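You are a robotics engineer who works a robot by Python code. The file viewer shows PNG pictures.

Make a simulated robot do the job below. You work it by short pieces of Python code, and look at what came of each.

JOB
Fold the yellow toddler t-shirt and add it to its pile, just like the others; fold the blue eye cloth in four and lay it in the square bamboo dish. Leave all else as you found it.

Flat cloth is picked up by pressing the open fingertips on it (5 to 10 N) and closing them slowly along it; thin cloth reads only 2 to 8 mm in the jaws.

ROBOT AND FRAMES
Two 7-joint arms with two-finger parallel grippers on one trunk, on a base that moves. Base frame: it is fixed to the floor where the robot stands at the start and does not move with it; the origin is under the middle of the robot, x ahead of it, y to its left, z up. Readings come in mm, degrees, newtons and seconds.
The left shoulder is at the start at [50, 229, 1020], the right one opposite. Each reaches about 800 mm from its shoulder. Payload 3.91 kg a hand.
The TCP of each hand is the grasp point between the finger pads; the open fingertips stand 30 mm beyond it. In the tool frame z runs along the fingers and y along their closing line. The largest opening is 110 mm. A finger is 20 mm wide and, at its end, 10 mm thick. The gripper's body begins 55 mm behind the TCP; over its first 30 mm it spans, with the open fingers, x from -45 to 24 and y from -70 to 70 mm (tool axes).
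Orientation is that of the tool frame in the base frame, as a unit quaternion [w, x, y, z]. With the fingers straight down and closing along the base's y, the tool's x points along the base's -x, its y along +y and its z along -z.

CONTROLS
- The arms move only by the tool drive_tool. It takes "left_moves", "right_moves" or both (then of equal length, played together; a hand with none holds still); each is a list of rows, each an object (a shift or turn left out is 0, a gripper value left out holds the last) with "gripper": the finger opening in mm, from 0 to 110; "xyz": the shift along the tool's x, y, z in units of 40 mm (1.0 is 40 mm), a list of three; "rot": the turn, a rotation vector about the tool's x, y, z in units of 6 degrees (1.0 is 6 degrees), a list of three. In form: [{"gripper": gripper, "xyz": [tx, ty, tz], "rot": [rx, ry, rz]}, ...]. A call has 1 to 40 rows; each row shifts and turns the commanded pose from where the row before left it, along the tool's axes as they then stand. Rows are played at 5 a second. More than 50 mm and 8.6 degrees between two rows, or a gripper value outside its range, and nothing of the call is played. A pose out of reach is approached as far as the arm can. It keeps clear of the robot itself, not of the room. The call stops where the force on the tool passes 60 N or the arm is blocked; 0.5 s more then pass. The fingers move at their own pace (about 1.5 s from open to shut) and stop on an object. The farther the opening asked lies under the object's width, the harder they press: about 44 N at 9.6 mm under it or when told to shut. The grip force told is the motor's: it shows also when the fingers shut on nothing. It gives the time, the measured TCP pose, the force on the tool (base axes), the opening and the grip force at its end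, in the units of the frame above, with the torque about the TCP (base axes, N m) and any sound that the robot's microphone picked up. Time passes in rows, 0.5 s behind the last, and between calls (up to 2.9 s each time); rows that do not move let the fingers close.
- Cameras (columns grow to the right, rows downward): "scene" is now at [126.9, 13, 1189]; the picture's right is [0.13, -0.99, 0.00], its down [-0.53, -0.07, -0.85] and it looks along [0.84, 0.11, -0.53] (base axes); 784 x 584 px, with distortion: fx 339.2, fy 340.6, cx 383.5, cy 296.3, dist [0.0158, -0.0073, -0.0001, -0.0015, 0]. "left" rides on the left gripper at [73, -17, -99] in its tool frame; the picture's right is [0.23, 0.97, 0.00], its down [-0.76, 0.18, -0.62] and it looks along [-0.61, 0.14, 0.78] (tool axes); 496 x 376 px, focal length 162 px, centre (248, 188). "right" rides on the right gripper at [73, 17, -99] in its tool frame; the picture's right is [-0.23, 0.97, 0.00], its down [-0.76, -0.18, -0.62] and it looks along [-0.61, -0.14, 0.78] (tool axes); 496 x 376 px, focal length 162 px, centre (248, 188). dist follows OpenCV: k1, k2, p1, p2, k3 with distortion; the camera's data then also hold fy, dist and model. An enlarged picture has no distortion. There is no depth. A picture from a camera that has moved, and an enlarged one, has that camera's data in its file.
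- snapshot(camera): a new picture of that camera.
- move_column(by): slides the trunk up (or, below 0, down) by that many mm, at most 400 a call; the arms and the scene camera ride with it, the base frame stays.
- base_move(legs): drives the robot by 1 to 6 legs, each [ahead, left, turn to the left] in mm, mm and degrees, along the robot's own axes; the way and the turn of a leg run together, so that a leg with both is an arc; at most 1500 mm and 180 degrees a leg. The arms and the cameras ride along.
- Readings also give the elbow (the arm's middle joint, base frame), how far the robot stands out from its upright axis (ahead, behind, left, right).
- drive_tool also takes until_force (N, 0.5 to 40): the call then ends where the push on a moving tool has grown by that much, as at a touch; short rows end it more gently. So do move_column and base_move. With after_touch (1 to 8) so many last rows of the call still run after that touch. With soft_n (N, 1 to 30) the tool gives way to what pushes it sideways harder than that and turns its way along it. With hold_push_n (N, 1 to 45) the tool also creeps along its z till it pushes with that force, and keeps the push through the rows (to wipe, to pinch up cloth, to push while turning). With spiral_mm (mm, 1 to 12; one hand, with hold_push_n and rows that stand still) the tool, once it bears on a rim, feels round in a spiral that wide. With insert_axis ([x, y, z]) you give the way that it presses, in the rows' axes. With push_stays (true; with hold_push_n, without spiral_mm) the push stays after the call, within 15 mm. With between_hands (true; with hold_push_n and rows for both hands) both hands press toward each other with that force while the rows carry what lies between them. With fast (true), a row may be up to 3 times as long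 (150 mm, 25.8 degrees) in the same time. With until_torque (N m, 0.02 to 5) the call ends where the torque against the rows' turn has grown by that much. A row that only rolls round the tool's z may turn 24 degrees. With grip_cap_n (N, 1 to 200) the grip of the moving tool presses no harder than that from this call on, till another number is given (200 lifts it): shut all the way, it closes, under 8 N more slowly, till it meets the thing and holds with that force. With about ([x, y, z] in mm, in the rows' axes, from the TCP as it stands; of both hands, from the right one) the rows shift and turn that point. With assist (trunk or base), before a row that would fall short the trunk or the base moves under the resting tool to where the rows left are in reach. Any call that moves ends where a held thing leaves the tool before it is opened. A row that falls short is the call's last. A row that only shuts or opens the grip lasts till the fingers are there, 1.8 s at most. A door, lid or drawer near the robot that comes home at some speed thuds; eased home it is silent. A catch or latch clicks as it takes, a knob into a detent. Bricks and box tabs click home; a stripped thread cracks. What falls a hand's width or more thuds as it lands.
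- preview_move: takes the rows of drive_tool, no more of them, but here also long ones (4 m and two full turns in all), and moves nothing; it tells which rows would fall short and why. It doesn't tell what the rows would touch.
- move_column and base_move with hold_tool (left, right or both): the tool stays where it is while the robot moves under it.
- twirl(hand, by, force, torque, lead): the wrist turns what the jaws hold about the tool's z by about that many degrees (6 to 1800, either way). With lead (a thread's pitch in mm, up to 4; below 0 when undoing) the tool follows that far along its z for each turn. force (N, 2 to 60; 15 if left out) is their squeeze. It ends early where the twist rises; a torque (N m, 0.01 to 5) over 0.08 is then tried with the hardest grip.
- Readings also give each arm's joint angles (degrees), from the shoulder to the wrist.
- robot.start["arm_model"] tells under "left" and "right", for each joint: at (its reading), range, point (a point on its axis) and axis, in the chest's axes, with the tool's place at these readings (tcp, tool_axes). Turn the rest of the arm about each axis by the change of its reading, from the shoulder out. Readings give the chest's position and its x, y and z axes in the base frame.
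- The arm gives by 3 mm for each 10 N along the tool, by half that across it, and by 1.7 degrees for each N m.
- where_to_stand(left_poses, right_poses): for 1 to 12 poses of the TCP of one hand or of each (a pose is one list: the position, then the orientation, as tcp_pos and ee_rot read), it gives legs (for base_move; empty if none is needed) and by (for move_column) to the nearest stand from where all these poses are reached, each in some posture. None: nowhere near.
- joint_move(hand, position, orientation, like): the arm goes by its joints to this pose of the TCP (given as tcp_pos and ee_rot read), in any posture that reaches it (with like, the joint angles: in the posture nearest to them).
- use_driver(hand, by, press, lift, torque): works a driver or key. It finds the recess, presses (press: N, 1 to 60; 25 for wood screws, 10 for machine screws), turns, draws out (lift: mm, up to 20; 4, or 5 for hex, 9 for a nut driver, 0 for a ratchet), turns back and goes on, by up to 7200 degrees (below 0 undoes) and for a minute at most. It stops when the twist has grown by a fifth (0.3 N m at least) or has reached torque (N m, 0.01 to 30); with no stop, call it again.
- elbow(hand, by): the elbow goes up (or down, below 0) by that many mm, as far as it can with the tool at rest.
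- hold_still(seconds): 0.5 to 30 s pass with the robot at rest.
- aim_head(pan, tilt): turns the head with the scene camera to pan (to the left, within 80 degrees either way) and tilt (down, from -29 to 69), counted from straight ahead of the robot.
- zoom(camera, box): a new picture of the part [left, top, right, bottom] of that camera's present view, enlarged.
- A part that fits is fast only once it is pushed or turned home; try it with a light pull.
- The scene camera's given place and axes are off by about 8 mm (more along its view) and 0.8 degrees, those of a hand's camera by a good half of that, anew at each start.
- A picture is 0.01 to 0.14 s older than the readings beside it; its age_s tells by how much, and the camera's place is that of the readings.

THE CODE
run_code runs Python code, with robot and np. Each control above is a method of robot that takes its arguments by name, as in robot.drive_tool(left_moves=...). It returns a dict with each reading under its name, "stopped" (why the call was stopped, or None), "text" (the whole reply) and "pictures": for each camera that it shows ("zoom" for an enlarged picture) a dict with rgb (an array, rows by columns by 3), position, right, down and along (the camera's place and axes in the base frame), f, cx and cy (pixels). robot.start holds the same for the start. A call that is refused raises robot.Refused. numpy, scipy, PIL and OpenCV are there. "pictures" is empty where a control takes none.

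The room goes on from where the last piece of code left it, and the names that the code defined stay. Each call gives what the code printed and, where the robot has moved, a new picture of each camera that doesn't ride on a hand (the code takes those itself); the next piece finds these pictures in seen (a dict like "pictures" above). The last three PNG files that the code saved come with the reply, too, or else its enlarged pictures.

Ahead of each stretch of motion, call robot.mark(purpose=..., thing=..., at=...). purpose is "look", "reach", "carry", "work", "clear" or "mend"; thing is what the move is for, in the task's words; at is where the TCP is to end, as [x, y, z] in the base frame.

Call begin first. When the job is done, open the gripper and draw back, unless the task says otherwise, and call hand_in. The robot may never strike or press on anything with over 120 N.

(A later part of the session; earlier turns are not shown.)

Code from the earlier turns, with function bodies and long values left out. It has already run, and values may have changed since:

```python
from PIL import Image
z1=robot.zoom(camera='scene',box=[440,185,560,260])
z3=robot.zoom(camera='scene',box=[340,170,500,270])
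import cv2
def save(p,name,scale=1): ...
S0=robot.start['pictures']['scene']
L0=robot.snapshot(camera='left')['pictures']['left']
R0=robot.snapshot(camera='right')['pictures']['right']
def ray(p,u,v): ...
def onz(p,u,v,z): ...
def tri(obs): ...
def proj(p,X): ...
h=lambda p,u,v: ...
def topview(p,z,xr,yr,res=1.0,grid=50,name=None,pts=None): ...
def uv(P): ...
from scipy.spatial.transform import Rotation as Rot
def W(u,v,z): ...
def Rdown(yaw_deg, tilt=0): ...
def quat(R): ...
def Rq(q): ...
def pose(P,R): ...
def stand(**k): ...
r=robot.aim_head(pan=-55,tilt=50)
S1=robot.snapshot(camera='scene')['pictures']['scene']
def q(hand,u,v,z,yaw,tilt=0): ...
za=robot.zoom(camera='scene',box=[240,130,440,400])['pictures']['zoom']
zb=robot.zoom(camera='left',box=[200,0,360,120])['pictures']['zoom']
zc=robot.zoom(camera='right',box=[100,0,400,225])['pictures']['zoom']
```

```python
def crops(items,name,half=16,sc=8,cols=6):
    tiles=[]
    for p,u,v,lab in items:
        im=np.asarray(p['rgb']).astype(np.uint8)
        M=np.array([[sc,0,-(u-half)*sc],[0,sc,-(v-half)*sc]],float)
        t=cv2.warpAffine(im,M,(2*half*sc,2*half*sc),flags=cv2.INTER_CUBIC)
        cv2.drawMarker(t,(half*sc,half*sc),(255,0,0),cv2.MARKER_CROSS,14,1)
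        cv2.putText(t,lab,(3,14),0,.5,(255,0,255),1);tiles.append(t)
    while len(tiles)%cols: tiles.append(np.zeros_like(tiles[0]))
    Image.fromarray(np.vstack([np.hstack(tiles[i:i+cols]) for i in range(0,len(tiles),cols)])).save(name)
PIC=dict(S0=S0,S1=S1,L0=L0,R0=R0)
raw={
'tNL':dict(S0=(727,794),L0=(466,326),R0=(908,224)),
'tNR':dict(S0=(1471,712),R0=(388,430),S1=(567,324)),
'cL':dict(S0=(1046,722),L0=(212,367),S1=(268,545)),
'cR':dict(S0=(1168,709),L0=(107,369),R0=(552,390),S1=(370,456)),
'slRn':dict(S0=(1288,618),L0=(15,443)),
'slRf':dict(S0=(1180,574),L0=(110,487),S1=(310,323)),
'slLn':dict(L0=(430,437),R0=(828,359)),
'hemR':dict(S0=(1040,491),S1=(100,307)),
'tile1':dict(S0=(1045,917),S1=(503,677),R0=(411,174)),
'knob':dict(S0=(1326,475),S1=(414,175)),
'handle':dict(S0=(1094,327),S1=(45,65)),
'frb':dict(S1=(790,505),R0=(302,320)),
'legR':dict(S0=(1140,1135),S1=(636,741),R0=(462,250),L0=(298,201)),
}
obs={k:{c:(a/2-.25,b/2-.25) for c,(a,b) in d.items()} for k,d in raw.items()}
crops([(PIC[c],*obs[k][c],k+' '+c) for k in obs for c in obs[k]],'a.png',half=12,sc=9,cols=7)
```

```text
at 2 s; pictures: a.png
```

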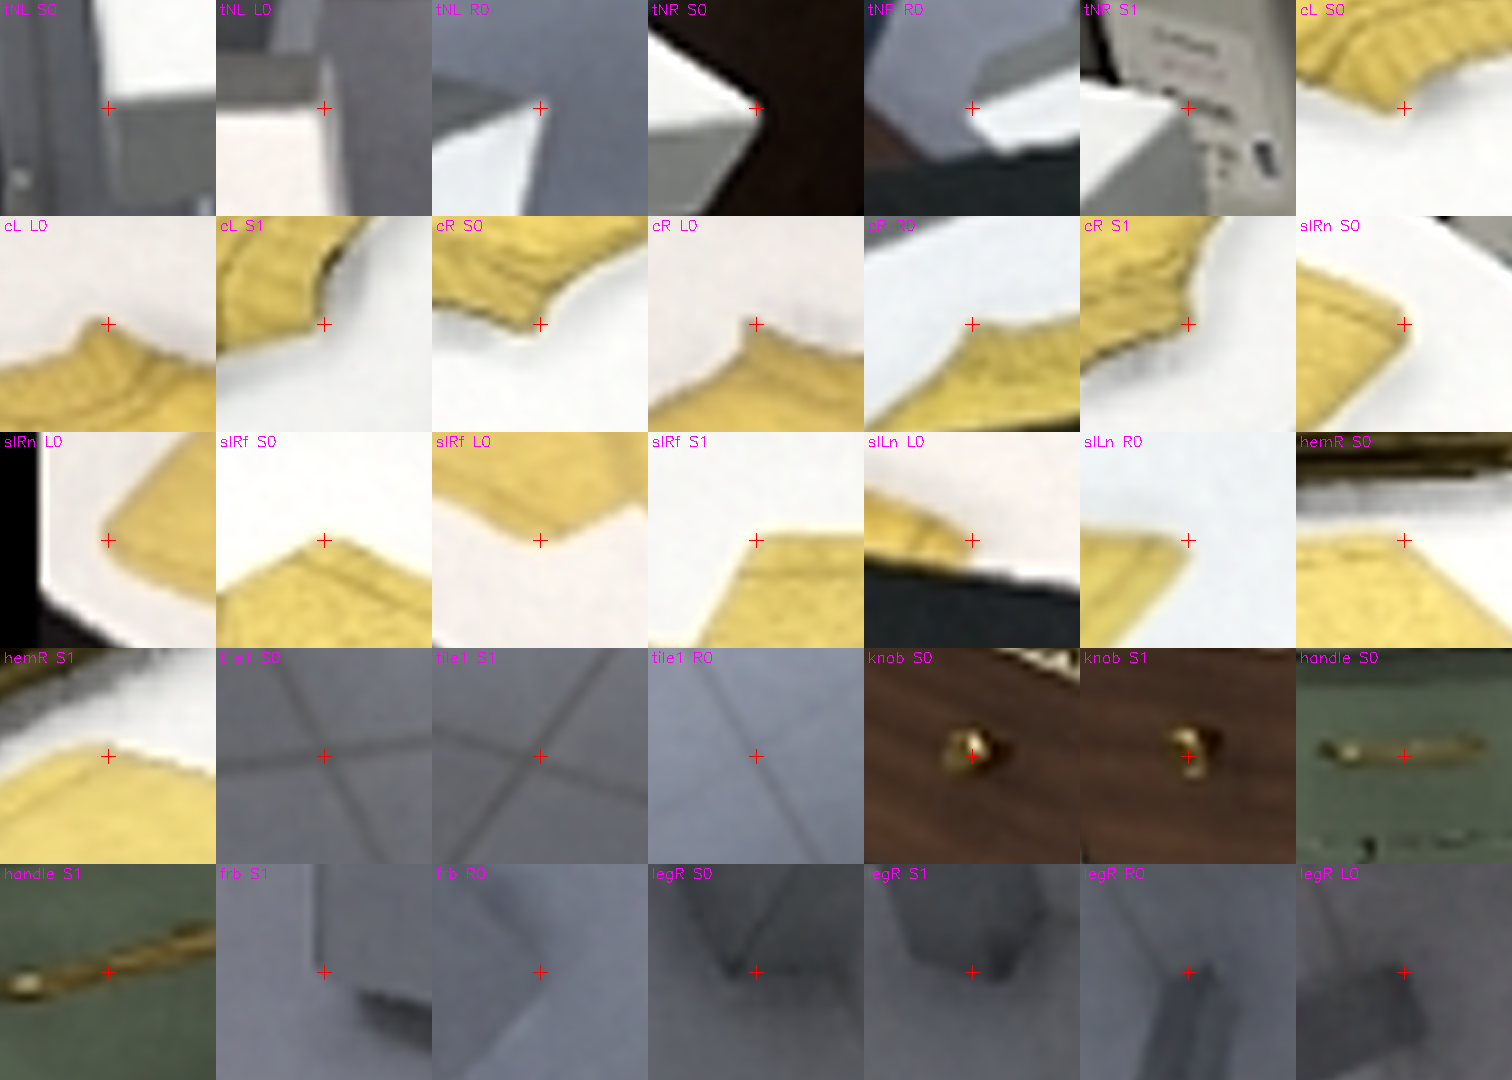

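```python
from scipy.optimize import least_squares
def adj(k,c,du,dv): obs[k][c]=(obs[k][c][0]+du/9,obs[k][c][1]+dv/9)
adj('tNL','S0',0,-6);adj('tNL','R0',4,-4);adj('tNR','S0',4,4);adj('tNR','R0',-4,6);adj('tNR','S1',-2,-4)
adj('cL','S0',-12,6);adj('cL','L0',-12,-6);adj('cL','S1',-6,3);adj('cR','S0',-10,8);adj('cR','L0',-10,-6);adj('cR','S1',3,3)
adj('slRf','S0',10,-4);adj('slRf','L0',6,4);adj('slRf','S1',0,-6);adj('hemR','S0',-4,-6);adj('hemR','S1',0,-14);adj('slLn','R0',4,2)
adj('knob','S0',-5,-5);adj('knob','S1',0,-8);adj('handle','S0',-4,-5);adj('handle','S1',35,-18);adj('frb','S1',-8,0)
adj('legR','S0',-22,8);adj('legR','S1',35,8);adj('legR','R0',20,-8);adj('legR','L0',-5,-6)
CAL={'S':np.zeros(6),'L':np.zeros(6),'R':np.zeros(6)}
def corr(p,c):
    c=CAL[c] if isinstance(c,str) else c
    A=np.array([p['right'],p['down'],p['along']],float).T
    uu,_,vv=np.linalg.svd(A);A=uu@vv
    B=A@Rot.from_rotvec(np.radians(c[3:])).as_matrix()
    q=dict(p);q['position']=np.array(p['position'])+A@c[:3];q['right'],q['down'],q['along']=B.T
    return q
names=list(obs)
X0=np.array([tri([(PIC[c],*obs[k][c]) for c in obs[k]])[0] for k in names])
X0[names.index('handle')]=onz(S0,*obs['handle']['S0'],780);X0[names.index('knob')]=onz(S0,*obs['knob']['S0'],500);X0[names.index('hemR')]=onz(S0,*obs['hemR']['S0'],800)
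def res(x):
    cal=dict(S=x[:6],L=x[6:12],R=x[12:18]);zt=x[18];X=x[19:].reshape(-1,3)
    cs={c:corr(PIC[c],cal[c[0]]) for c in PIC};r=[]
    for k,P in zip(names,X):
        for c,o in obs[k].items(): r+=list((proj(cs[c],P)[0]-o)/0.7)
        if k in('tNL','tNR'): r.append((P[2]-zt)/1)
        if k in('cL','cR','slRn','slRf','slLn','hemR'): r.append((P[2]-zt-3)/1.5)
        if k in('tile1','legR'): r.append(P[2]/2)
    r+=list(cal['S']/[5,5,9,.6,.6,.6])+list(cal['L']/[4,4,5,.45,.45,.45])+list(cal['R']/[4,4,5,.45,.45,.45])
    return np.array(r)
s=least_squares(res,np.r_[np.zeros(18),800,X0.ravel()],loss='soft_l1')
print(s.cost,s.x[:19]);
for k,P in zip(names,s.x[19:].reshape(-1,3)): print(k,P,uv(P))
print(np.abs(res(s.x)).round(1))
```

```text
182.40859717954282 [ -0.78   2.5   12.2    0.59  -0.25   0.53   1.89  -0.45  -5.42  -0.04
  -0.24   0.21  -1.86   0.79   0.39  -0.46   0.21  -0.06 796.15]
tNL [478.34  94.03 795.95] [ 11.43   2.41 795.95]
tNR [ 637.41 -502.76  796.25] [   2.   -615.14  796.25]
cL [ 579.73 -149.86  798.81] [  42.58 -259.88  798.81]
cR [ 607.33 -253.82  799.12] [  40.83 -367.42  799.12]
slRn [ 767.62 -423.3   798.76] [ 148.92 -574.14  798.76]
slRf [ 850.09 -352.54  799.41] [ 247.54 -528.51  799.41]
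slLn [632.58  79.14 800.37] [155.78 -53.91 800.37]
hemR [1074.81 -247.31  798.84] [ 492.42 -488.44  798.84]
tile1 [ 965.29 -389.1    -0.09] [ 348.43 -595.05   -0.09]
knob [ 1771.48 -1058.23   581.41] [  941.97 -1458.42   581.41]
handle [3247.47 -922.77  647.12] [ 2399.08 -1729.96   647.12]
frb [  726.95 -1070.97    76.87] [  -66.56 -1186.26    76.87]
legR [ 632.63 -441.34    0.08] [  14.12 -554.75    0.08]
[  0.    0.1   0.3   0.4   0.2   0.1   0.2   0.3   0.4   0.4   0.2   0.
   0.2   0.1   0.    0.1   0.1   0.3   0.1   0.1   0.2   0.4   0.1   0.2
   0.    0.2   0.2   0.1   0.1   0.    0.3   0.    0.3   0.1   0.3   1.1
   0.3   0.2   0.3   1.1   0.1   0.2   0.8   0.4   0.6   0.1   0.8   0.9
   0.6   0.6   0.1   0.2   1.2   0.5   0.4   0.4  64.4 110.3   0.    0.2
   0.6   0.1   0.7   0.3   0.9   0.1   0.6   0.4   0.2   0.6   0.    0.2
   0.4   0.2   0.1   1.2   0.7   0.5   0.3   0.    0.2   0.5   1.4   1.
   0.4   0.9   0.5   0.1   1.1   0.1   0.5   0.5   0.5   0.2   0.1   1.
   0.5   0.1]
at 2 s; pictures: none, as the robot has not moved
```

```python
del obs['handle'];i=names.index('handle');names.pop(i);X1=np.delete(s.x[19:].reshape(-1,3),i,0)
s=least_squares(res,np.r_[s.x[:19],X1.ravel()],loss='soft_l1')
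print(s.cost,s.x[:19]);PT=dict(zip(names,s.x[19:].reshape(-1,3)))
CAL.update(S=s.x[:6].copy(),L=s.x[6:12].copy(),R=s.x[12:18].copy());ZT=s.x[18]
d=PT['tNL']-PT['tNR'];th=np.arctan2(d[1],d[0])-np.pi/2;print(np.degrees(th),np.linalg.norm(d))
S0c,S1c,L0c,R0c=corr(S0,'S'),corr(S1,'S'),corr(L0,'L'),corr(R0,'R')
tFR=onz(S0c,490,193.5,ZT);d2=tFR-PT['tNR'];print(np.degrees(np.arctan2(d2[1],d2[0])),np.linalg.norm(d2))
th=np.radians(15.2);U=np.array([np.cos(th),np.sin(th),0]);V=np.array([-np.sin(th),np.cos(th),0]);O=np.r_[PT['tNL'][:2],0]
for k in PT: print(k,uv(PT[k]))
zac=corr(za,'S')
for n,(a,b,z) in dict(legA=(330,521,0),legB=(349,526,0),legC=(362,507,0),foot=(519,278,0),cab=(510,206,0)).items(): print(n,uv(onz(zac,a,b,z)))
print('fr top',uv(tri([h(S1c,797,110),h(R0c,103,533)])[0]))
print('cab2',uv(onz(S1c,283,200,0)),'legL',uv(onz(L0c,235,96,0)),uv(onz(L0c,241,96,0)),uv(onz(R0c,310,80,0)))

def state(r=None):
    global ST
    if r is not None and 'left_tcp_pos' in r: ST=r
    return ST
ST=r if 'left_tcp_pos' in r else robot.start
def cur(hand): return np.array(ST[hand+'_tcp_pos'],float),Rq(ST[hand+'_ee_rot'])
def rows_from(P0,R0,poses):
    out=[]
    for P,R,g in poses:
        row=dict(xyz=[float(x) for x in R0.T@(P-P0)/40],rot=[float(x) for x in np.degrees(Rot.from_matrix(R0.T@R).as_rotvec())/6])
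        if g is not None: row['gripper']=float(g)
        out.append(row);P0,R0=P,R
    return out
def lin(P0,R0,P1,R1,n,g=None,ease=True):
    rv=Rot.from_matrix(R0.T@R1).as_rotvec();o=[]
    for i in range(1,n+1):
        t=i/n
        if ease: t=.5*t+.5*(3*t*t-2*t**3)
        o.append((P0+(P1-P0)*t,R0@Rot.from_rotvec(rv*t).as_matrix(),g))
    return o
for y in (230,300):
  pl=lin(*cur('left'),np.array([280,y,1000.]),Rdown(0),8);pr=lin(*cur('right'),np.array([280,-y,1000.]),Rdown(0),8)
  pv=robot.preview_move(left_moves=rows_from(*cur('left'),pl),right_moves=rows_from(*cur('right'),pr));print(pv)
```

```text
181.5221180551808 [  0.32   2.39  12.42   0.56  -0.33   0.54   1.44  -0.57  -5.25  -0.03
  -0.2    0.21  -2.06   0.76   1.1   -0.44   0.24  -0.06 795.82]
14.93380234716502 617.0934981744884
14.930787756085156 1030.4765741943088
tNL [  0.     0.   795.65]
tNR [  -2.87 -617.09  795.89]
cL [  33.9  -261.78  798.51]
cR [  33.31 -369.31  798.77]
slRn [ 143.34 -574.2   798.48]
slRf [ 241.65 -527.96  799.09]
slLn [144.95 -54.71 800.05]
hemR [ 486.62 -485.35  798.55]
tile1 [ 343.17 -592.3    -0.08]
knob [  947.86 -1450.59   579.86]
frb [  -64.86 -1188.37    76.09]
legR [   8.51 -556.01    0.09]
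legA [  45.27 -544.96    0.  ]
legB [   9.95 -547.26    0.  ]
legC [   4.96 -587.9     0.  ]
foot [  -74.74 -1231.19     0.  ]
cab [   26.67 -1471.05     0.  ]
fr top [  -68.42 -1182.52   846.43]
cab2 [  721.31 -1482.86     0.  ] legL [  9.09 -50.86   0.  ] [ 10.31 -16.38   0.  ] [ 11.62 -32.84   0.  ]
{'stopped': None, 'text': 'every row is in reach', 'every row is in reach': '', 'pictures': {}}
{'stopped': None, 'text': 'every row is in reach', 'every row is in reach': '', 'pictures': {}}
at 2 s; pictures: scene
```

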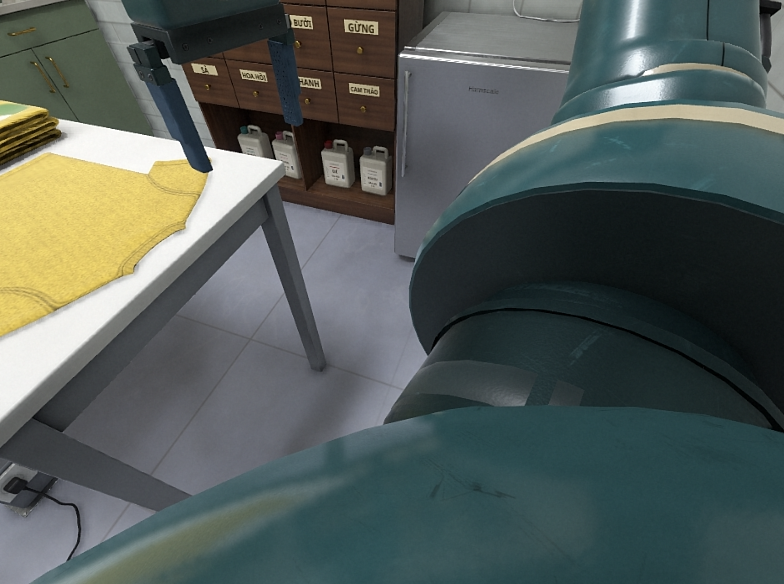

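```python
del obs['tile1']['R0']
s=least_squares(res,s.x,loss='soft_l1');print(s.cost,s.x[:19]);PT=dict(zip(names,s.x[19:].reshape(-1,3)))
CAL.update(S=s.x[:6].copy(),L=s.x[6:12].copy(),R=s.x[12:18].copy());ZT=s.x[18]
S0c,S1c,L0c,R0c=corr(S0,'S'),corr(S1,'S'),corr(L0,'L'),corr(R0,'R')
d=PT['tNL']-PT['tNR'];th=np.arctan2(d[1],d[0])-np.pi/2;print(np.degrees(th),np.linalg.norm(d))
tFR=onz(S0c,490,193.5,ZT);d2=tFR-PT['tNR'];print(np.degrees(np.arctan2(d2[1],d2[0])),np.linalg.norm(d2))
U=np.array([np.cos(th),np.sin(th),0]);V=np.array([-np.sin(th),np.cos(th),0]);O=np.r_[PT['tNL'][:2],0];TH=np.degrees(th)
for k in PT: print(k,uv(PT[k]))
def show(r):
    state(r)
    for k in ('stopped','time','left_tcp_pos','right_tcp_pos','left_opening','right_opening','left_ft_force','right_ft_force','left_finger_force','right_finger_force','left_elbow','right_elbow','robot x, y, heading','stands out','chest position'):
        if k in r: print(k,r[k],end='; ')
    print()
def go(pl=None,pr=None,**k):
    a={}
    if pl is not None: a['left_moves']=rows_from(*cur('left'),pl)
    if pr is not None: a['right_moves']=rows_from(*cur('right'),pr)
    r=robot.drive_tool(**a,**k);state(r);return r
robot.mark(purpose='reach',thing='yellow toddler t-shirt (hands drawn in for the drive)',at=[270,280,1020])
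pl=lin(*cur('left'),np.array([270,280,1020.]),Rdown(0),8,g=50);pr=lin(*cur('right'),np.array([270,-280,1020.]),Rdown(0),8,g=50)
r=go(pl,pr);print(r['text'])
L1=robot.snapshot(camera='left')['pictures']['left'];R1=robot.snapshot(camera='right')['pictures']['right']
save(L1,'a.png',2);save(R1,'b.png',2)
```

```text
8.031623156549552 [  0.52   2.92  12.78   0.56  -0.33   0.55   1.32  -0.79  -4.51  -0.01
  -0.22   0.22  -1.34   1.96   1.46  -0.22   0.1   -0.09 794.96]
14.918791855413392 617.3807537223312
14.918359836210373 1031.2742119024524
tNL [  0.    0.  794.8]
tNR [  -0.   -617.38  795.01]
cL [  35.08 -261.64  797.7 ]
cR [  34.99 -369.25  797.93]
slRn [ 146.08 -573.74  797.62]
slRf [ 244.28 -527.04  798.23]
slLn [145.11 -54.27 798.99]
hemR [ 489.41 -483.28  797.7 ]
tile1 [ 346.43 -589.87   -0.08]
knob [  955.26 -1446.68   578.98]
frb [  -64.26 -1176.06    87.91]
legR [  10.5  -555.4     0.13]
time: 3.8
left_tcp_pos: [269.6, 279.7, 1019.9]
left_ee_rot: [0.0, 0.001, 1.0, 0.0]
left_ft_force: [0.1, 0.1, 0.0]
left_moment: [-0.02, 0.02, 0.0]
left_opening: 49.6
left_finger_force: 0.0
left_joint angles: [117.0, 72.6, -74.7, 129.9, -54.9, 114.5, -113.8]
left_elbow: [147.1, 519.0, 1075.0]
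right_tcp_pos: [270.4, -280.1, 1019.6]
right_ee_rot: [0.0, -0.001, 1.0, 0.0]
right_ft_force: [0.5, 0.1, 0.2]
right_moment: [-0.01, 0.08, 0.0]
right_opening: 49.6
right_finger_force: 0.1
right_joint angles: [-0.8, 117.2, 34.3, 129.8, -48.2, 94.8, -129.8]
right_elbow: [69.0, -500.1, 1170.9]
left joints allow a turn about the tool's z of: [50.0, -290.0]
right joints allow a turn about the tool's z of: [320.0, -50.0]
trunk travel left (down, up): [-240.0, 263.0]
robot x, y, heading: [0.6, -0.1, -0.2]
stands out: [320.0, 300.0, 580.0, 570.0]
chest position: [0.1, -0.1, 1019.7]
chest axes: [[1.0, 0.0, -0.0001], [0.0, 1.0, 0.0001], [0.0001, -0.0001, 1.0]]
head pan, tilt: [-54.9, 50.0]
at 4 s; pictures: scene, a.png, b.png
```

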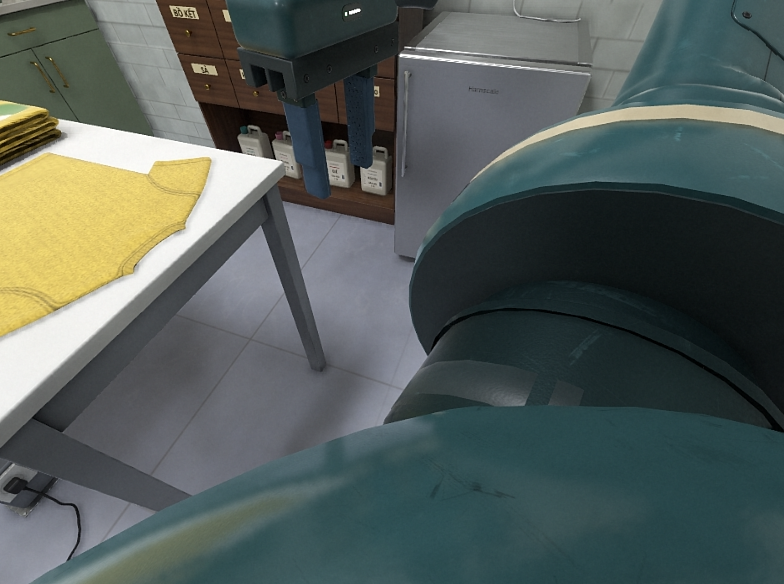

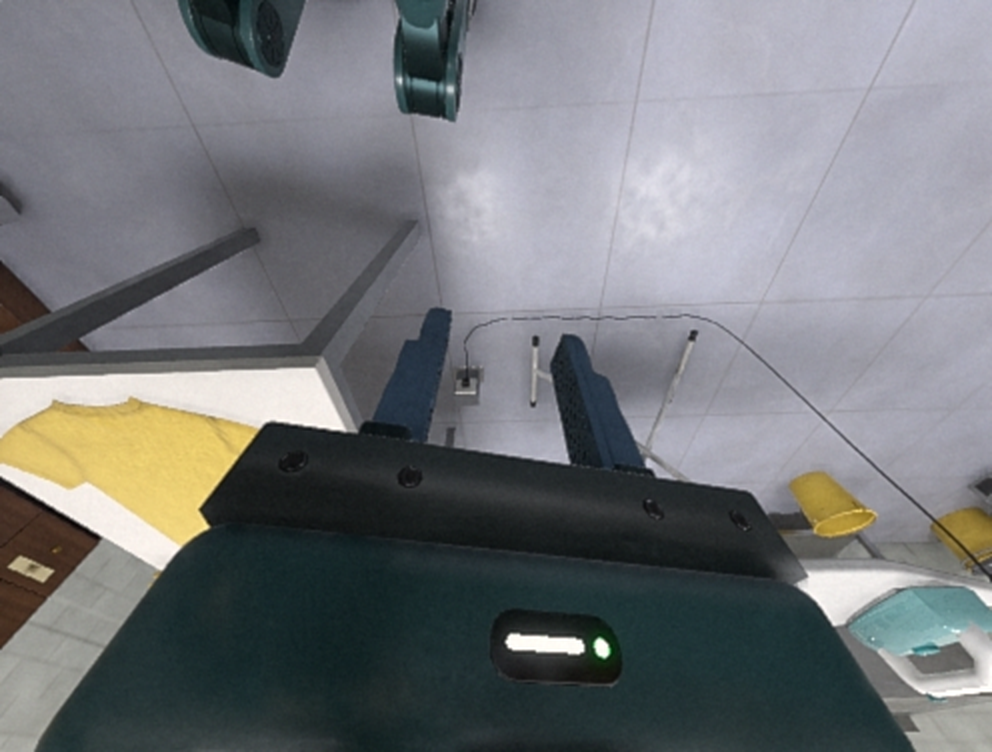

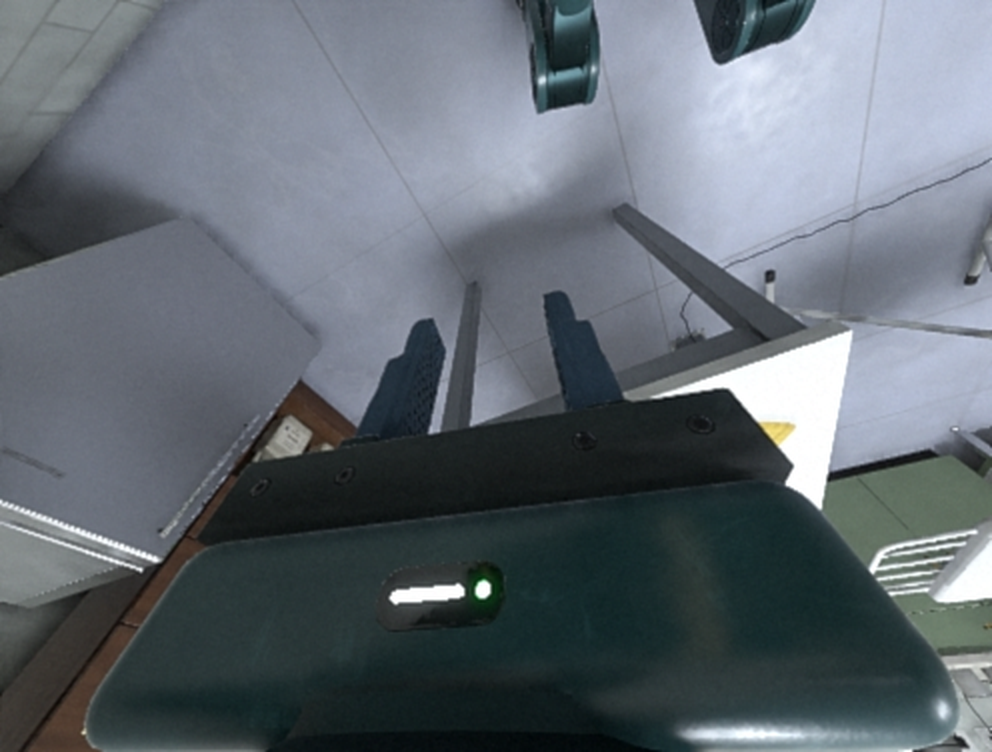

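```python
L1c,R1c=corr(L1,'L'),corr(R1,'R')
print('left knee inner front',tri([h(L1c,402,112),h(R1c,724,63)]))
print('right knee inner front',tri([h(L1c,277,76),h(R1c,594,100)]))
print('left knee outer front',tri([h(L1c,455,120),h(L0c,587,42)]))
print('fridge corner',uv(tri([h(R1c,320,343),h(S1c,789,505),h(R0c,302,320)])[0]),uv(tri([h(R1c,160,562),h(S1c,797,110),h(R0c,103,533)])[0]))
print('fridge other corner',uv(tri([h(R1c,180,218),h(R0c,152,174)])[0]), uv(onz(R1c,90,109,40)))
print('wall',uv(onz(R1c,85,0,0)),uv(onz(R1c,0,100,0)))
a=robot.zoom(camera='left',box=[80,0,260,100])['pictures']['zoom'];save(a,'a.png',2)
b=robot.zoom(camera='right',box=[240,0,420,100])['pictures']['zoom'];save(b,'b.png',2)
```

```text
left knee inner front (array([218.44, 102.54, 403.38]), [2.0, 2.0])
right knee inner front (array([ 217.49, -100.04,  399.22]), [1.7, 1.7])
left knee outer front (array([210.72, 191.73, 397.82]), [0.7, 0.7])
fridge corner [  -68.85 -1187.48    75.94] [  -62.21 -1189.58   844.9 ]
fridge other corner [ -604.96 -1270.38     1.57] [ -598.58 -1245.99    40.  ]
wall [-894.25 -838.94    0.  ] [ -897.46 -1721.26     0.  ]
at 4 s; pictures: a.png, b.png
```

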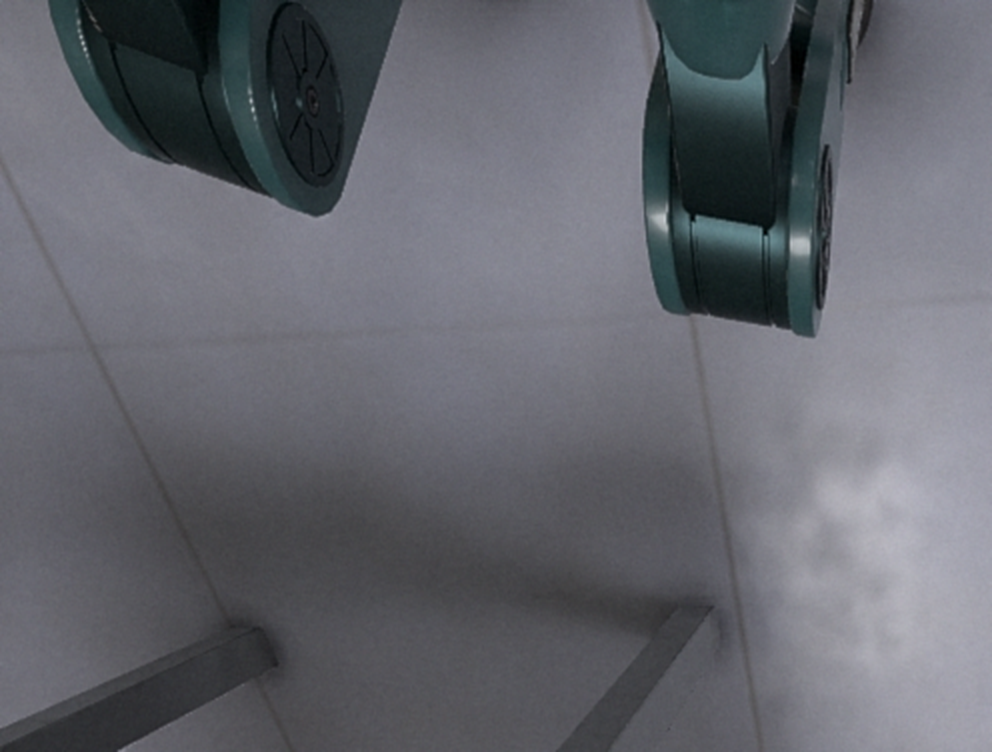

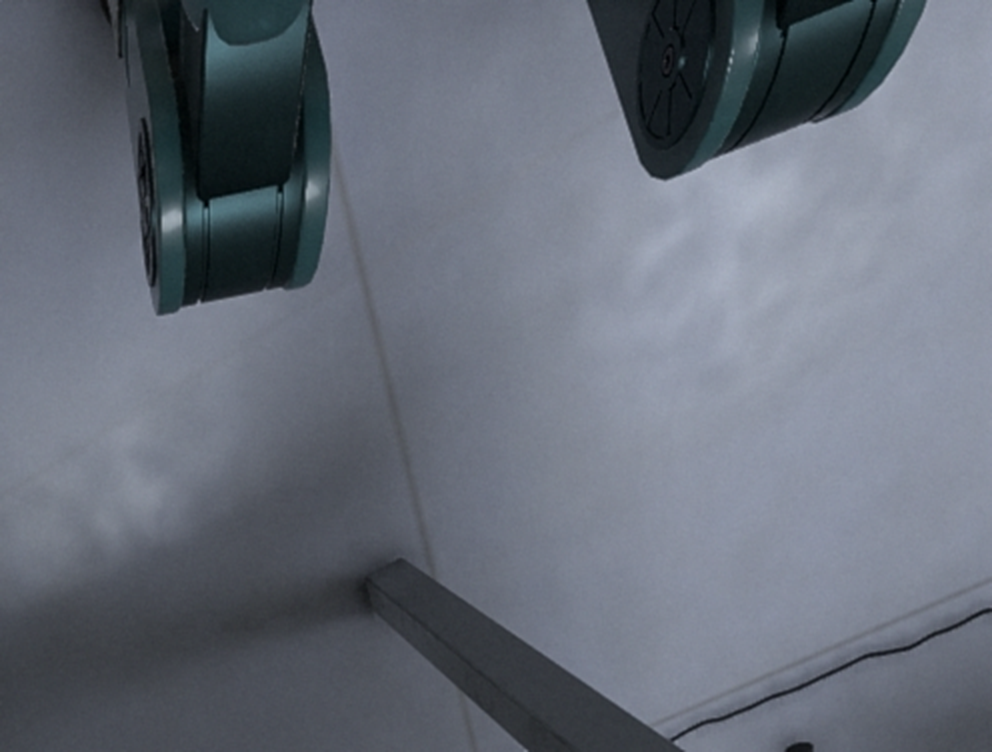

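```python
def base_uv():
    x,y,hd=ST['robot x, y, heading'];p=uv([x,y,0]);return p[0],p[1],hd-TH
def legs_to(wps,start=None):
    u,v,hd=start or base_uv();out=[]
    for u1,v1,h1 in wps:
        c,s_=np.cos(np.radians(hd)),np.sin(np.radians(hd));d=np.array([c*(u1-u)+s_*(v1-v),-s_*(u1-u)+c*(v1-v)])
        t=np.radians(h1-hd)
        if abs(t)>1e-6:
            Vm=np.array([[np.sin(t),-(1-np.cos(t))],[1-np.cos(t),np.sin(t)]])/t;d=np.linalg.solve(Vm,d)
        out.append([float(d[0]),float(d[1]),float(h1-hd)]);u,v,hd=u1,v1,h1
    return out
robot.mark(purpose='reach',thing='yellow toddler t-shirt (drive round to the long side of the table)',at=list(W(430,-500,1020)))
r=go(None,lin(*cur('right'),np.array([450,-200,1020.]),Rdown(0),7));show(r)
r=robot.aim_head(pan=0,tilt=55);state(r)
print(base_uv());lg=legs_to([(-390,-885,0)]);print(lg)
r=robot.base_move(legs=lg);print(r['text']);state(r);print(base_uv())
```

```text
stopped None; time 5.7; left_tcp_pos [269.8, 279.5, 1019.9]; right_tcp_pos [449.2, -200.0, 1020.6]; left_opening 49.6; right_opening 49.6; left_ft_force [-0.1, 0.0, 0.2]; right_ft_force [0.2, -0.2, 0.1]; left_finger_force 0.1; right_finger_force 0.1; left_elbow [148.0, 519.1, 1075.0]; right_elbow [229.0, -403.1, 1204.9]; robot x, y, heading [0.6, -0.1, -0.2]; stands out [500.0, 300.0, 580.0, 480.0]; chest position [-0.1, -0.1, 1019.5]; 
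(np.float64(-486.1415535187952), np.float64(32.5376183143963), np.float64(-15.118791855413392))
[[216.6396161971506, -899.5229439646973, 15.118791855413392]]
time: 15.6
left_tcp_pos: [521.2, -525.4, 1019.9]
left_ee_rot: [-0.001, -0.134, 0.991, 0.001]
left_ft_force: [0.1, 0.0, 0.0]
left_moment: [0.0, 0.02, 0.01]
left_opening: 49.6
left_finger_force: 0.1
left_joint angles: [117.0, 72.4, -74.7, 129.8, -54.9, 114.5, -113.7]
left_elbow: [338.9, -326.9, 1075.1]
right_tcp_pos: [821.6, -940.2, 1020.4]
right_ee_rot: [0.001, -0.133, 0.991, -0.002]
right_ft_force: [0.3, 0.0, 0.0]
right_moment: [0.0, 0.04, 0.0]
right_opening: 49.6
right_finger_force: 0.2
right_joint angles: [-41.4, 142.7, 57.4, 94.6, -53.6, 88.8, -134.2]
right_elbow: [662.0, -1194.8, 1205.0]
trunk travel left (down, up): [-240.0, 263.0]
robot x, y, heading: [332.8, -866.6, 15.5]
stands out: [500.0, 300.0, 580.0, 480.0]
chest position: [335.2, -866.7, 1019.6]
chest axes: [[0.964, 0.2659, 0.0], [-0.2659, 0.964, 0.0004], [0.0001, -0.0004, 1.0]]
head pan, tilt: [-0.1, 54.9]
(np.float64(-388.21964510639737), np.float64(-890.2789343399619), np.float64(0.5812081445866077))
at 16 s; pictures: scene
```

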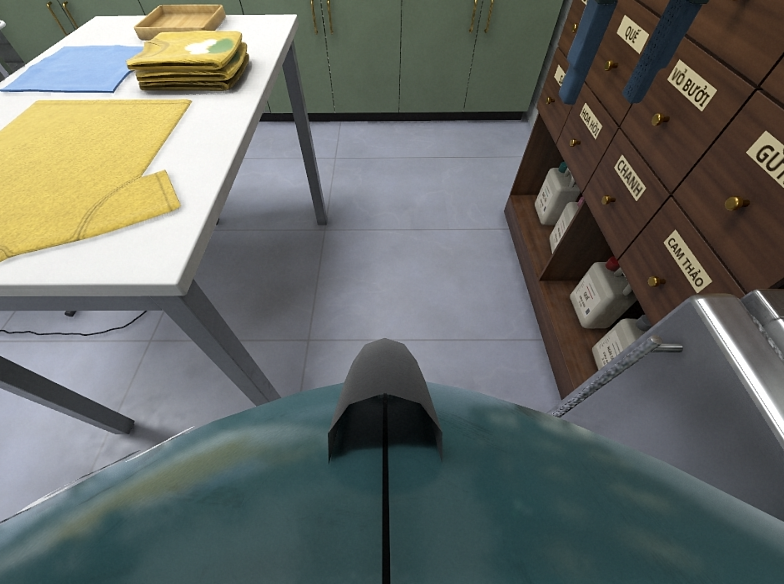

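```python
S2=seen['scene'];S2c=corr(S2,'S')
print(S2['position'],uv(S2['position']))
for n,(a,b,z) in dict(tNR=(180,286,795),tFR=(297,14.5,795),frtop=(692,297,845),handle=(652,342,760),legF=(322,224,0),cab=(505,213,60),cab2=(562,400,60),hemR=(191,100,798),hemL=(37,101,798),slRn=(180,208,798)).items(): print(n,uv(onz(S2c,a,b,z)))
print('handle tri',uv(tri([(S2c,654,342),h(S1c,813,147)])[0]))
print('knob',uv(tri([(S2c,731,204),h(S1c,719,100)])[0]),uv(tri([(S2c,652,280),h(S1c,726,218)])[0]))
print('chest edge ray',ray(S2c,386,338),ray(S2c,386,383))
zp2=robot.zoom(camera='scene',box=[115,15,265,105])['pictures']['zoom'];save(zp2,'a.png',1.5)
```

```text
[ 438.9 -838.2 1153. ] [-278.38 -890.15 1153.  ]
tNR [  -8.11 -625.01  795.  ]
tFR [1026.75 -620.66  795.  ]
frtop [  -63.69 -1212.31   845.  ]
handle [  -71.5 -1220.2   760. ]
legF [ 978.6  -574.32    0.  ]
cab [  980.52 -1448.96    60.  ]
cab2 [   93.29 -1448.43    60.  ]
hemR [ 482.61 -478.35  798.  ]
hemL [ 482.67 -151.71  798.  ]
slRn [ 139.16 -574.87  798.  ]
handle tri [  -90.74 -1187.35   800.8 ]
knob [  169.48 -1443.41   778.37] [  169.81 -1442.52   578.83]
chest edge ray (array([ 443.82, -837.38, 1140.86]), array([ 0.46,  0.13, -0.88])) (array([ 443.82, -837.38, 1140.86]), array([ 0.35,  0.1 , -0.93]))
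at 16 s; pictures: a.png
```

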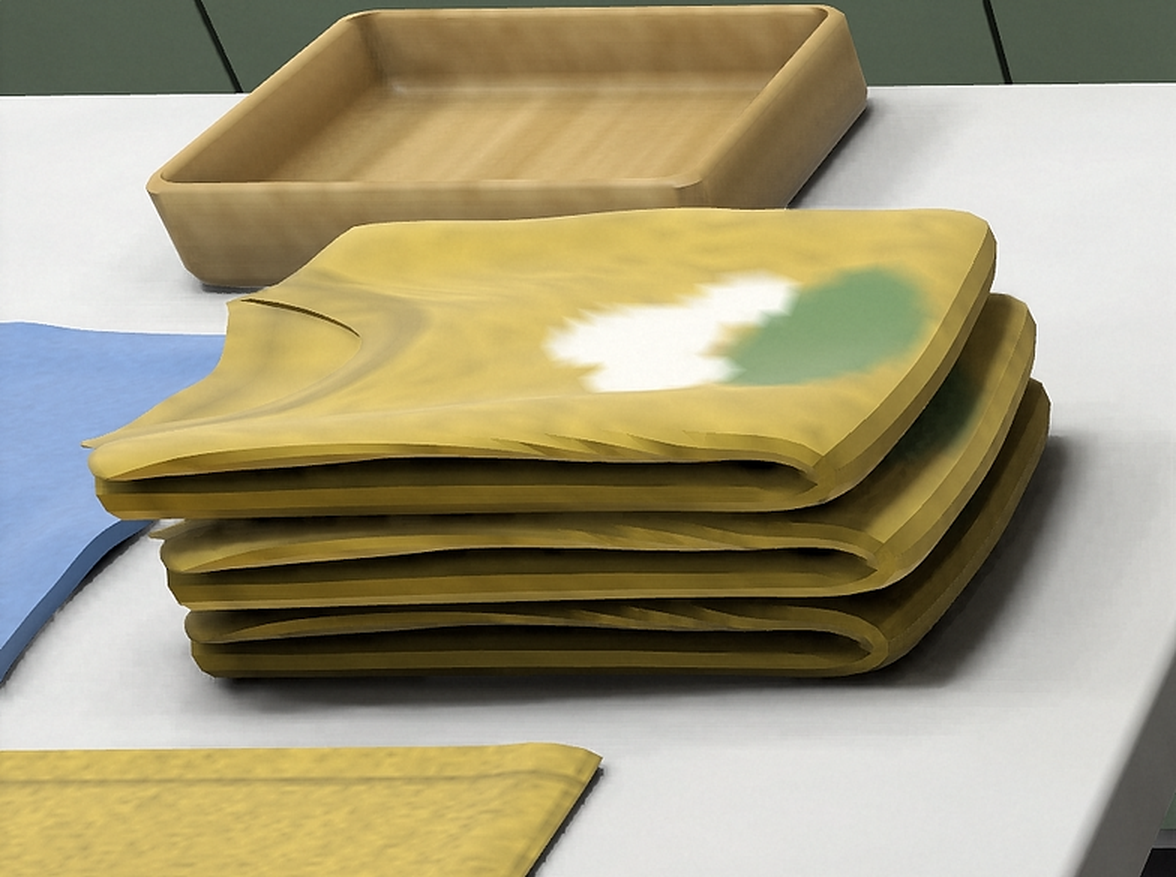

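```python
lg=legs_to([(210,-897,0),(330,-805,90)]);print(lg)
r=robot.base_move(legs=lg);print(r['text']);state(r);print(base_uv())
```

```text
[[598.1804261009507, -9.755176798921347, -0.5812081445866077], [166.50441064025904, -21.991148575128545, 90.0]]
time: 22.9
left_tcp_pos: [675.4, -411.4, 1019.9]
left_ee_rot: [0.001, 0.795, -0.606, -0.001]
left_ft_force: [-0.1, 0.0, 0.1]
left_moment: [0.0, -0.01, 0.01]
left_opening: 49.6
left_finger_force: 0.1
left_joint angles: [117.0, 72.4, -74.7, 129.8, -54.9, 114.5, -113.7]
left_elbow: [478.0, -593.1, 1075.0]
right_tcp_pos: [1090.4, -111.0, 1020.5]
right_ee_rot: [-0.002, 0.795, -0.606, 0.0]
right_ft_force: [0.0, 0.3, -0.1]
right_moment: [-0.05, 0.0, 0.01]
right_opening: 49.6
right_finger_force: 0.0
right_joint angles: [-41.4, 142.7, 57.4, 94.6, -53.6, 88.9, -134.2]
right_elbow: [1345.0, -270.0, 1205.0]
trunk travel left (down, up): [-240.0, 263.0]
robot x, y, heading: [1018.2, -599.2, 105.3]
stands out: [500.0, 300.0, 580.0, 480.0]
chest position: [1016.9, -597.4, 1019.6]
chest axes: [[-0.2661, 0.964, 0.0002], [-0.964, -0.2661, 0.0], [0.0, -0.0002, 1.0]]
head pan, tilt: [-0.1, 54.9]
(np.float64(342.9187393707233), np.float64(-808.3485813309218), np.float64(90.38120814458661))
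at 23 s; pictures: scene
```

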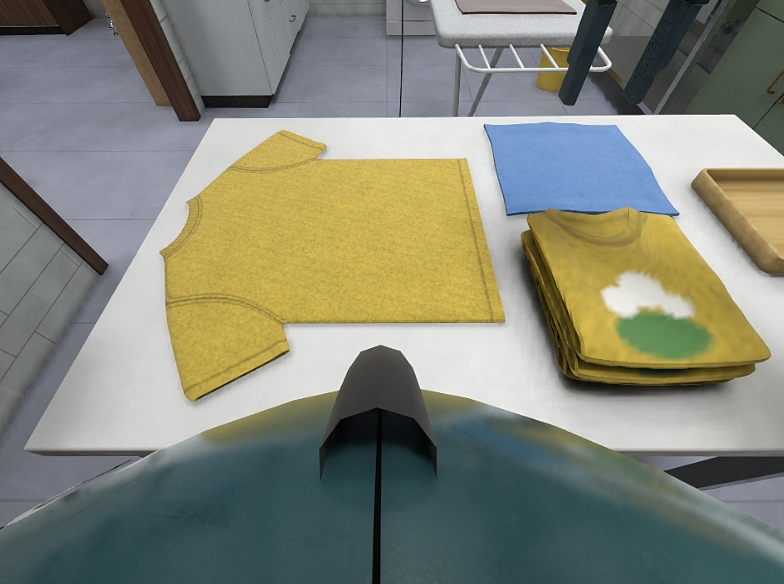

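```python
S3=seen['scene'];S3c=corr(S3,'S')
def topuv(p,z,ur,vr,res=1.0,grid=50,name=None,pts=None):
    us=np.arange(ur[0],ur[1],res);vs=np.arange(vr[1],vr[0],-res)
    Vg,Ug=np.meshgrid(vs,us,indexing='ij')
    P=O+Ug.ravel()[:,None]*U+Vg.ravel()[:,None]*V+np.array([0,0,z])
    m=proj(p,P).astype(np.float32).reshape(*Ug.shape,2)
    m[(((P-p['position'])@p['along'])<=0).reshape(Ug.shape)]=-1e4
    im=np.ascontiguousarray(cv2.remap(np.asarray(p['rgb']).astype(np.uint8),m[...,0],m[...,1],cv2.INTER_CUBIC))
    if grid:
        ov=im.copy();gu=np.arange(np.ceil(ur[0]/grid)*grid,ur[1],grid);gv=np.arange(np.ceil(vr[0]/grid)*grid,vr[1],grid)
        for v in gv: r_=int(round((vr[1]-v)/res));cv2.line(ov,(0,r_),(im.shape[1],r_),(255,0,0),1)
        for u in gu: c=int(round((u-ur[0])/res));cv2.line(ov,(c,0),(c,im.shape[0]),(255,0,0),1)
        im=cv2.addWeighted(ov,.25,im,.75,0)
        for v in gv: cv2.putText(im,str(int(v)),(2,int(round((vr[1]-v)/res))-2),0,.45,(220,0,0),1)
        for u in gu: cv2.putText(im,str(int(u)),(int(round((u-ur[0])/res))+2,12),0,.45,(220,0,0),1)
    if pts is not None:
        for q_ in pts: cv2.circle(im,(int(round((q_[0]-ur[0])/res)),int(round((vr[1]-q_[1])/res))),4,(255,0,255),1)
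    if name: Image.fromarray(im).save(name)
    return im
topuv(S3c,797,(-50,1100),(-680,50),0.8,50,'top.png')
zp3=robot.zoom(camera='scene',box=[500,190,784,405])['pictures']['zoom'];save(zp3,'a.png',1.5)
zs3=robot.zoom(camera='scene',box=[140,120,520,410])['pictures']['zoom'];save(zs3,'b.png',1.5)
for n,(a,b) in dict(tNL=(214,118),tNR=(25,451),tFL=(736,114.5)).items(): print(n,uv(onz(S3c,a,b,795)))
```

```text
tNL [ -3.58  -6.05 795.  ]
tNR [  -1.39 -623.99  795.  ]
tFL [1033.7   -8.   795. ]
at 23 s; pictures: top.png, a.png, b.png
```

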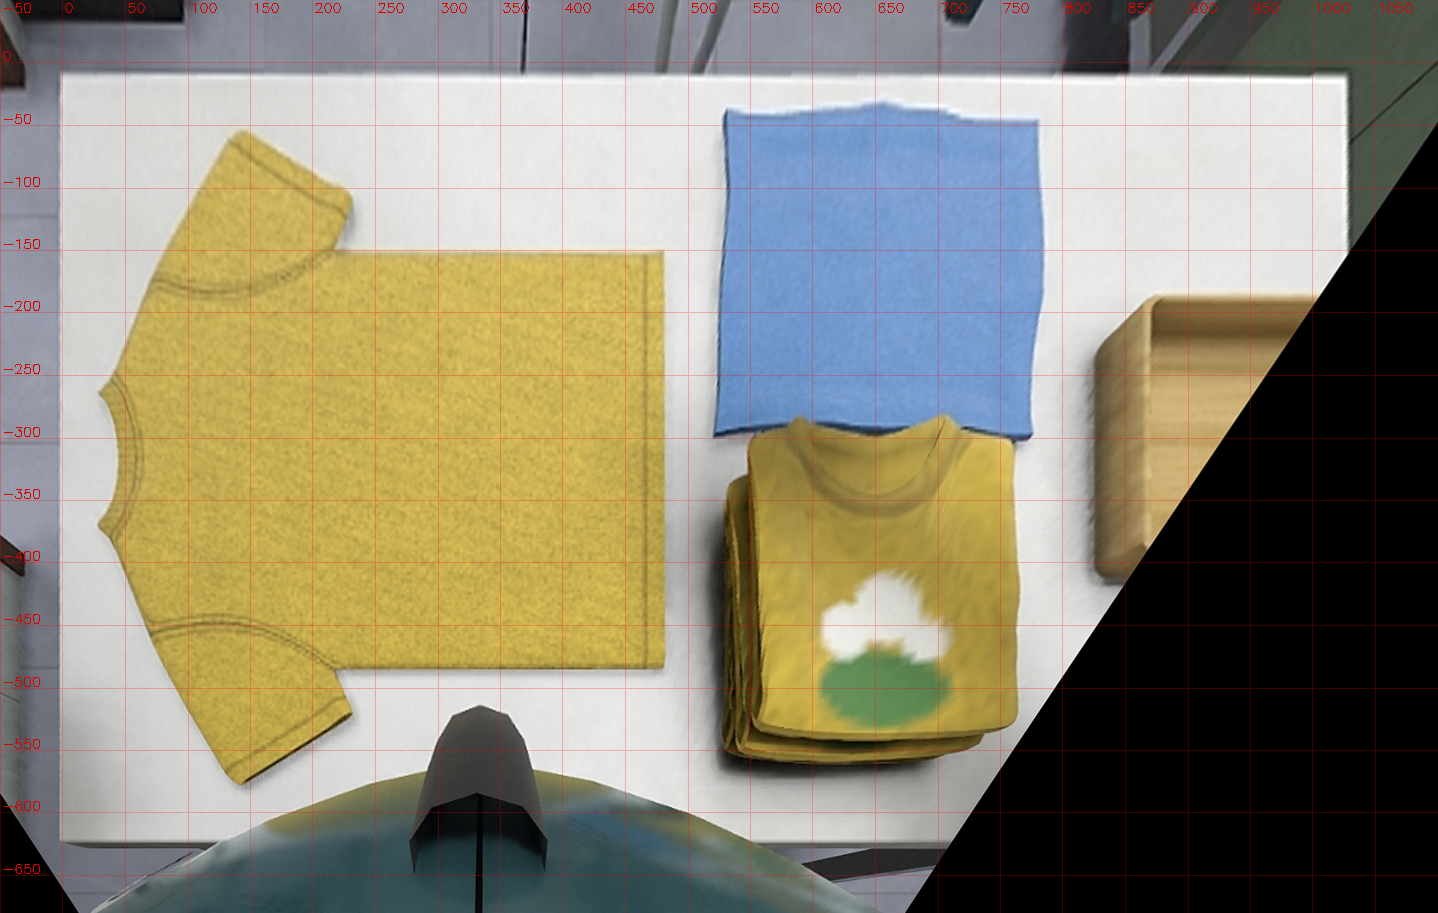

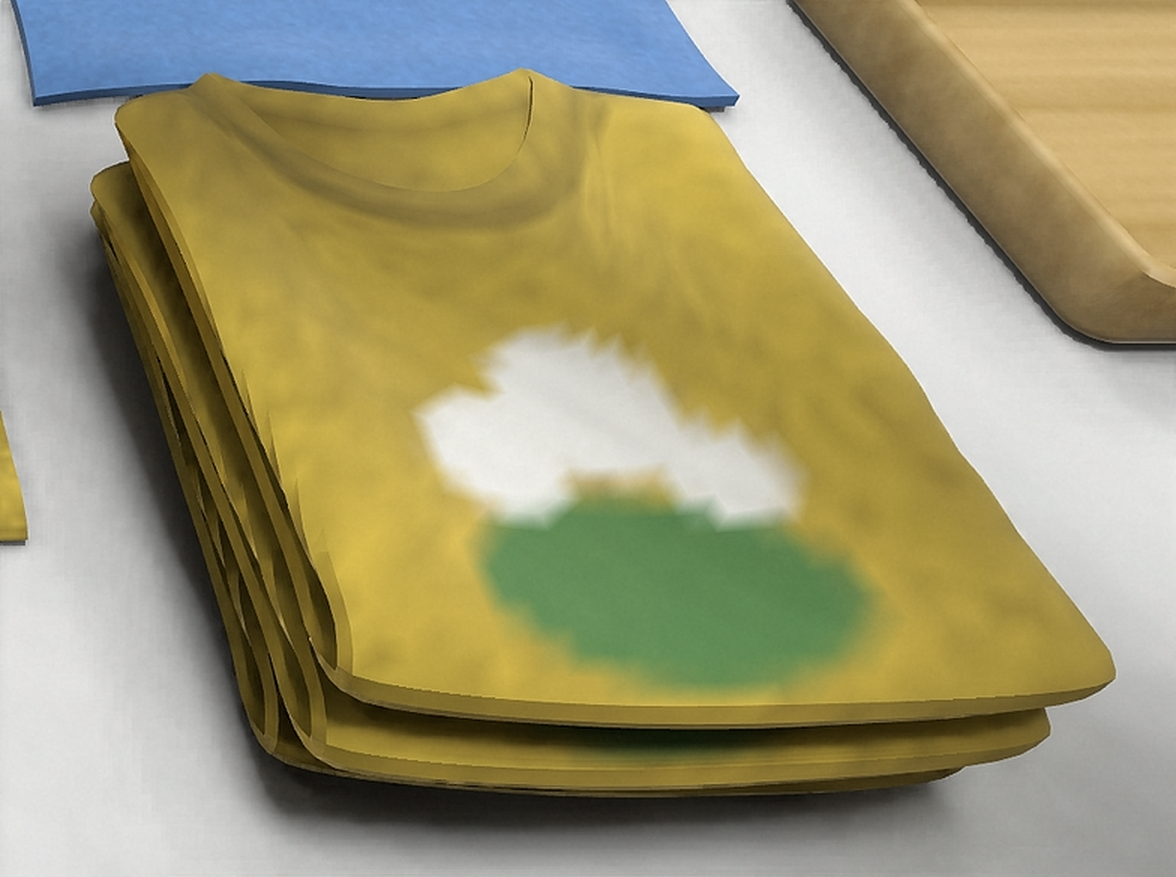

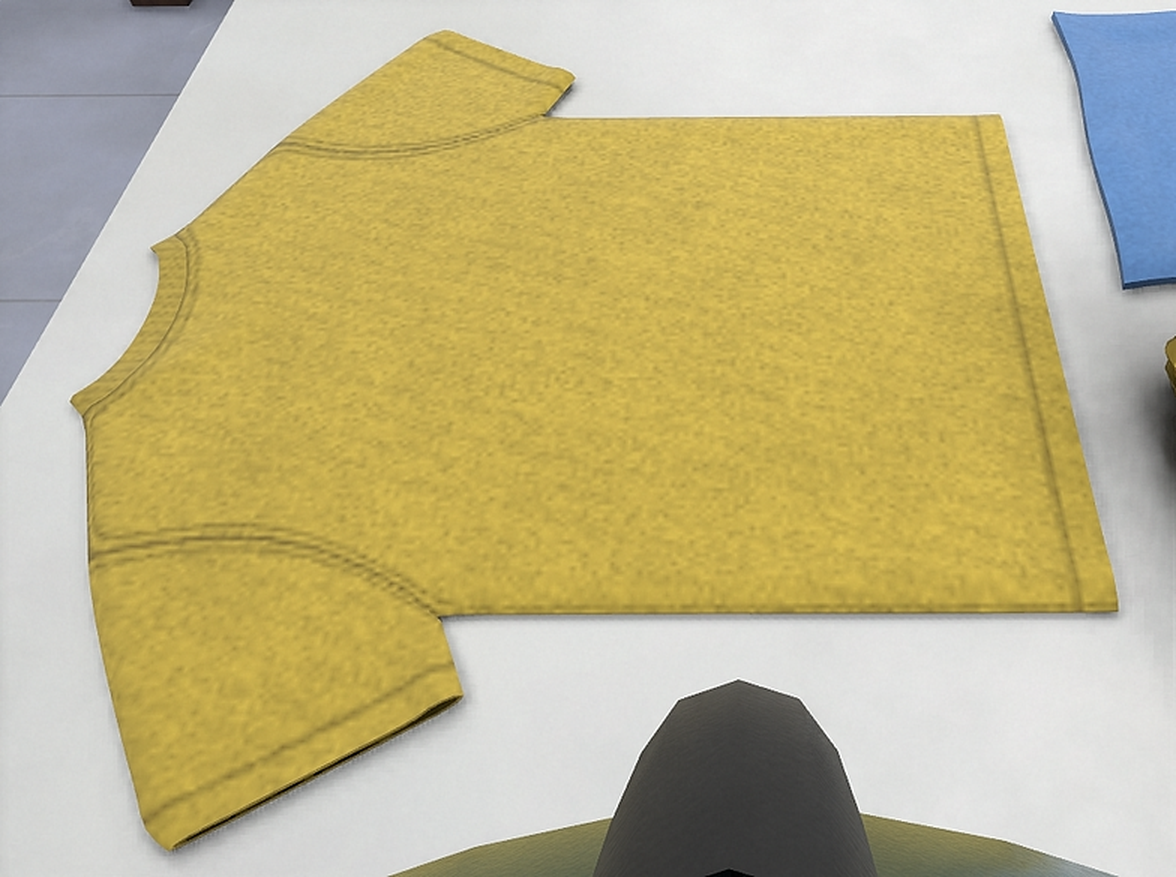

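```python
zp2c,zp3c,z1c=corr(zp2,'S'),corr(zp3,'S'),corr(z1['pictures']['zoom'],'S')
g=lambda p,a,b:(p,a/1.5,b/1.5)
def T(n,o): X,e=tri(o);print(n,uv(X),e);return uv(X)
T('collar near',[g(zp2c,82,445),g(zp3c,208,74),(z1c,163,297)])
T('collar far',[g(zp2c,228,302),g(zp3c,525,69),(z1c,92,226)])
T('front neck low',[g(zp2c,360,340),g(zp3c,440,192),(z1c,249,254)])
T('white top',[g(zp2c,545,345),g(zp3c,565,328),(z1c,345,228)])
T('green bottom',[g(zp2c,905,320),g(zp3c,715,688),(z1c,590,232)])
T('fold near corner',[g(zp2c,820,465),g(zp3c,345,675),(z1c,652,275)])
T('fold far corner',[g(zp2c,985,225),g(zp3c,1110,660),(z1c,485,170)])
T('shoulder far',[g(zp2c,355,227),g(zp3c,705,110),(z1c,118,188)])
T('shoulder near',[g(zp2c,90,455),g(zp3c,118,108)])
z3c=corr(z3['pictures']['zoom'],'S')
T('dish rim NL',[g(zp2c,150,185),(z3c,328,223),(S3c,704,169)])
T('dish rim NR',[g(zp2c,695,190),(z3c,576,208),g(zp3c,1150,285)])
T('dish rim FL',[g(zp2c,360,12),(z3c,291,156)])
T('dish rim FR',[g(zp2c,838,8),(z3c,510,146)])
topuv(zp3c,856,(480,800),(-620,-280),0.4,20,'top.png');
```

```text
collar near [ 554.69 -338.82  845.04] [1.2, 1.6, 1.0]
collar far [ 655.05 -337.79  845.5 ] [1.5, 1.7, 1.0]
front neck low [ 605.15 -397.03  848.57] [3.2, 0.8, 2.5]
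white top [ 617.01 -447.03  849.02] [4.3, 3.2, 2.7]
green bottom [ 598.61 -557.08  854.46] [4.1, 3.0, 4.4]
fold near corner [ 524.8  -550.32  851.09] [2.3, 3.1, 3.6]
fold far corner [ 693.   -551.39  852.04] [1.6, 1.5, 0.8]
shoulder far [ 695.64 -363.12  850.87] [2.0, 2.1, 0.7]
shoulder near [ 515.58 -366.06  855.62] [2.1, 2.1]
dish rim NL [ 834.74 -222.6   820.69] [1.4, 0.7, 1.0]
dish rim NR [ 829.23 -408.66  821.02] [0.9, 2.6, 1.9]
dish rim FL [1012.91 -225.55  822.96] [0.0, 0.0]
dish rim FR [1007.04 -408.59  824.2 ] [0.4, 0.4]
at 23 s; pictures: top.png
```

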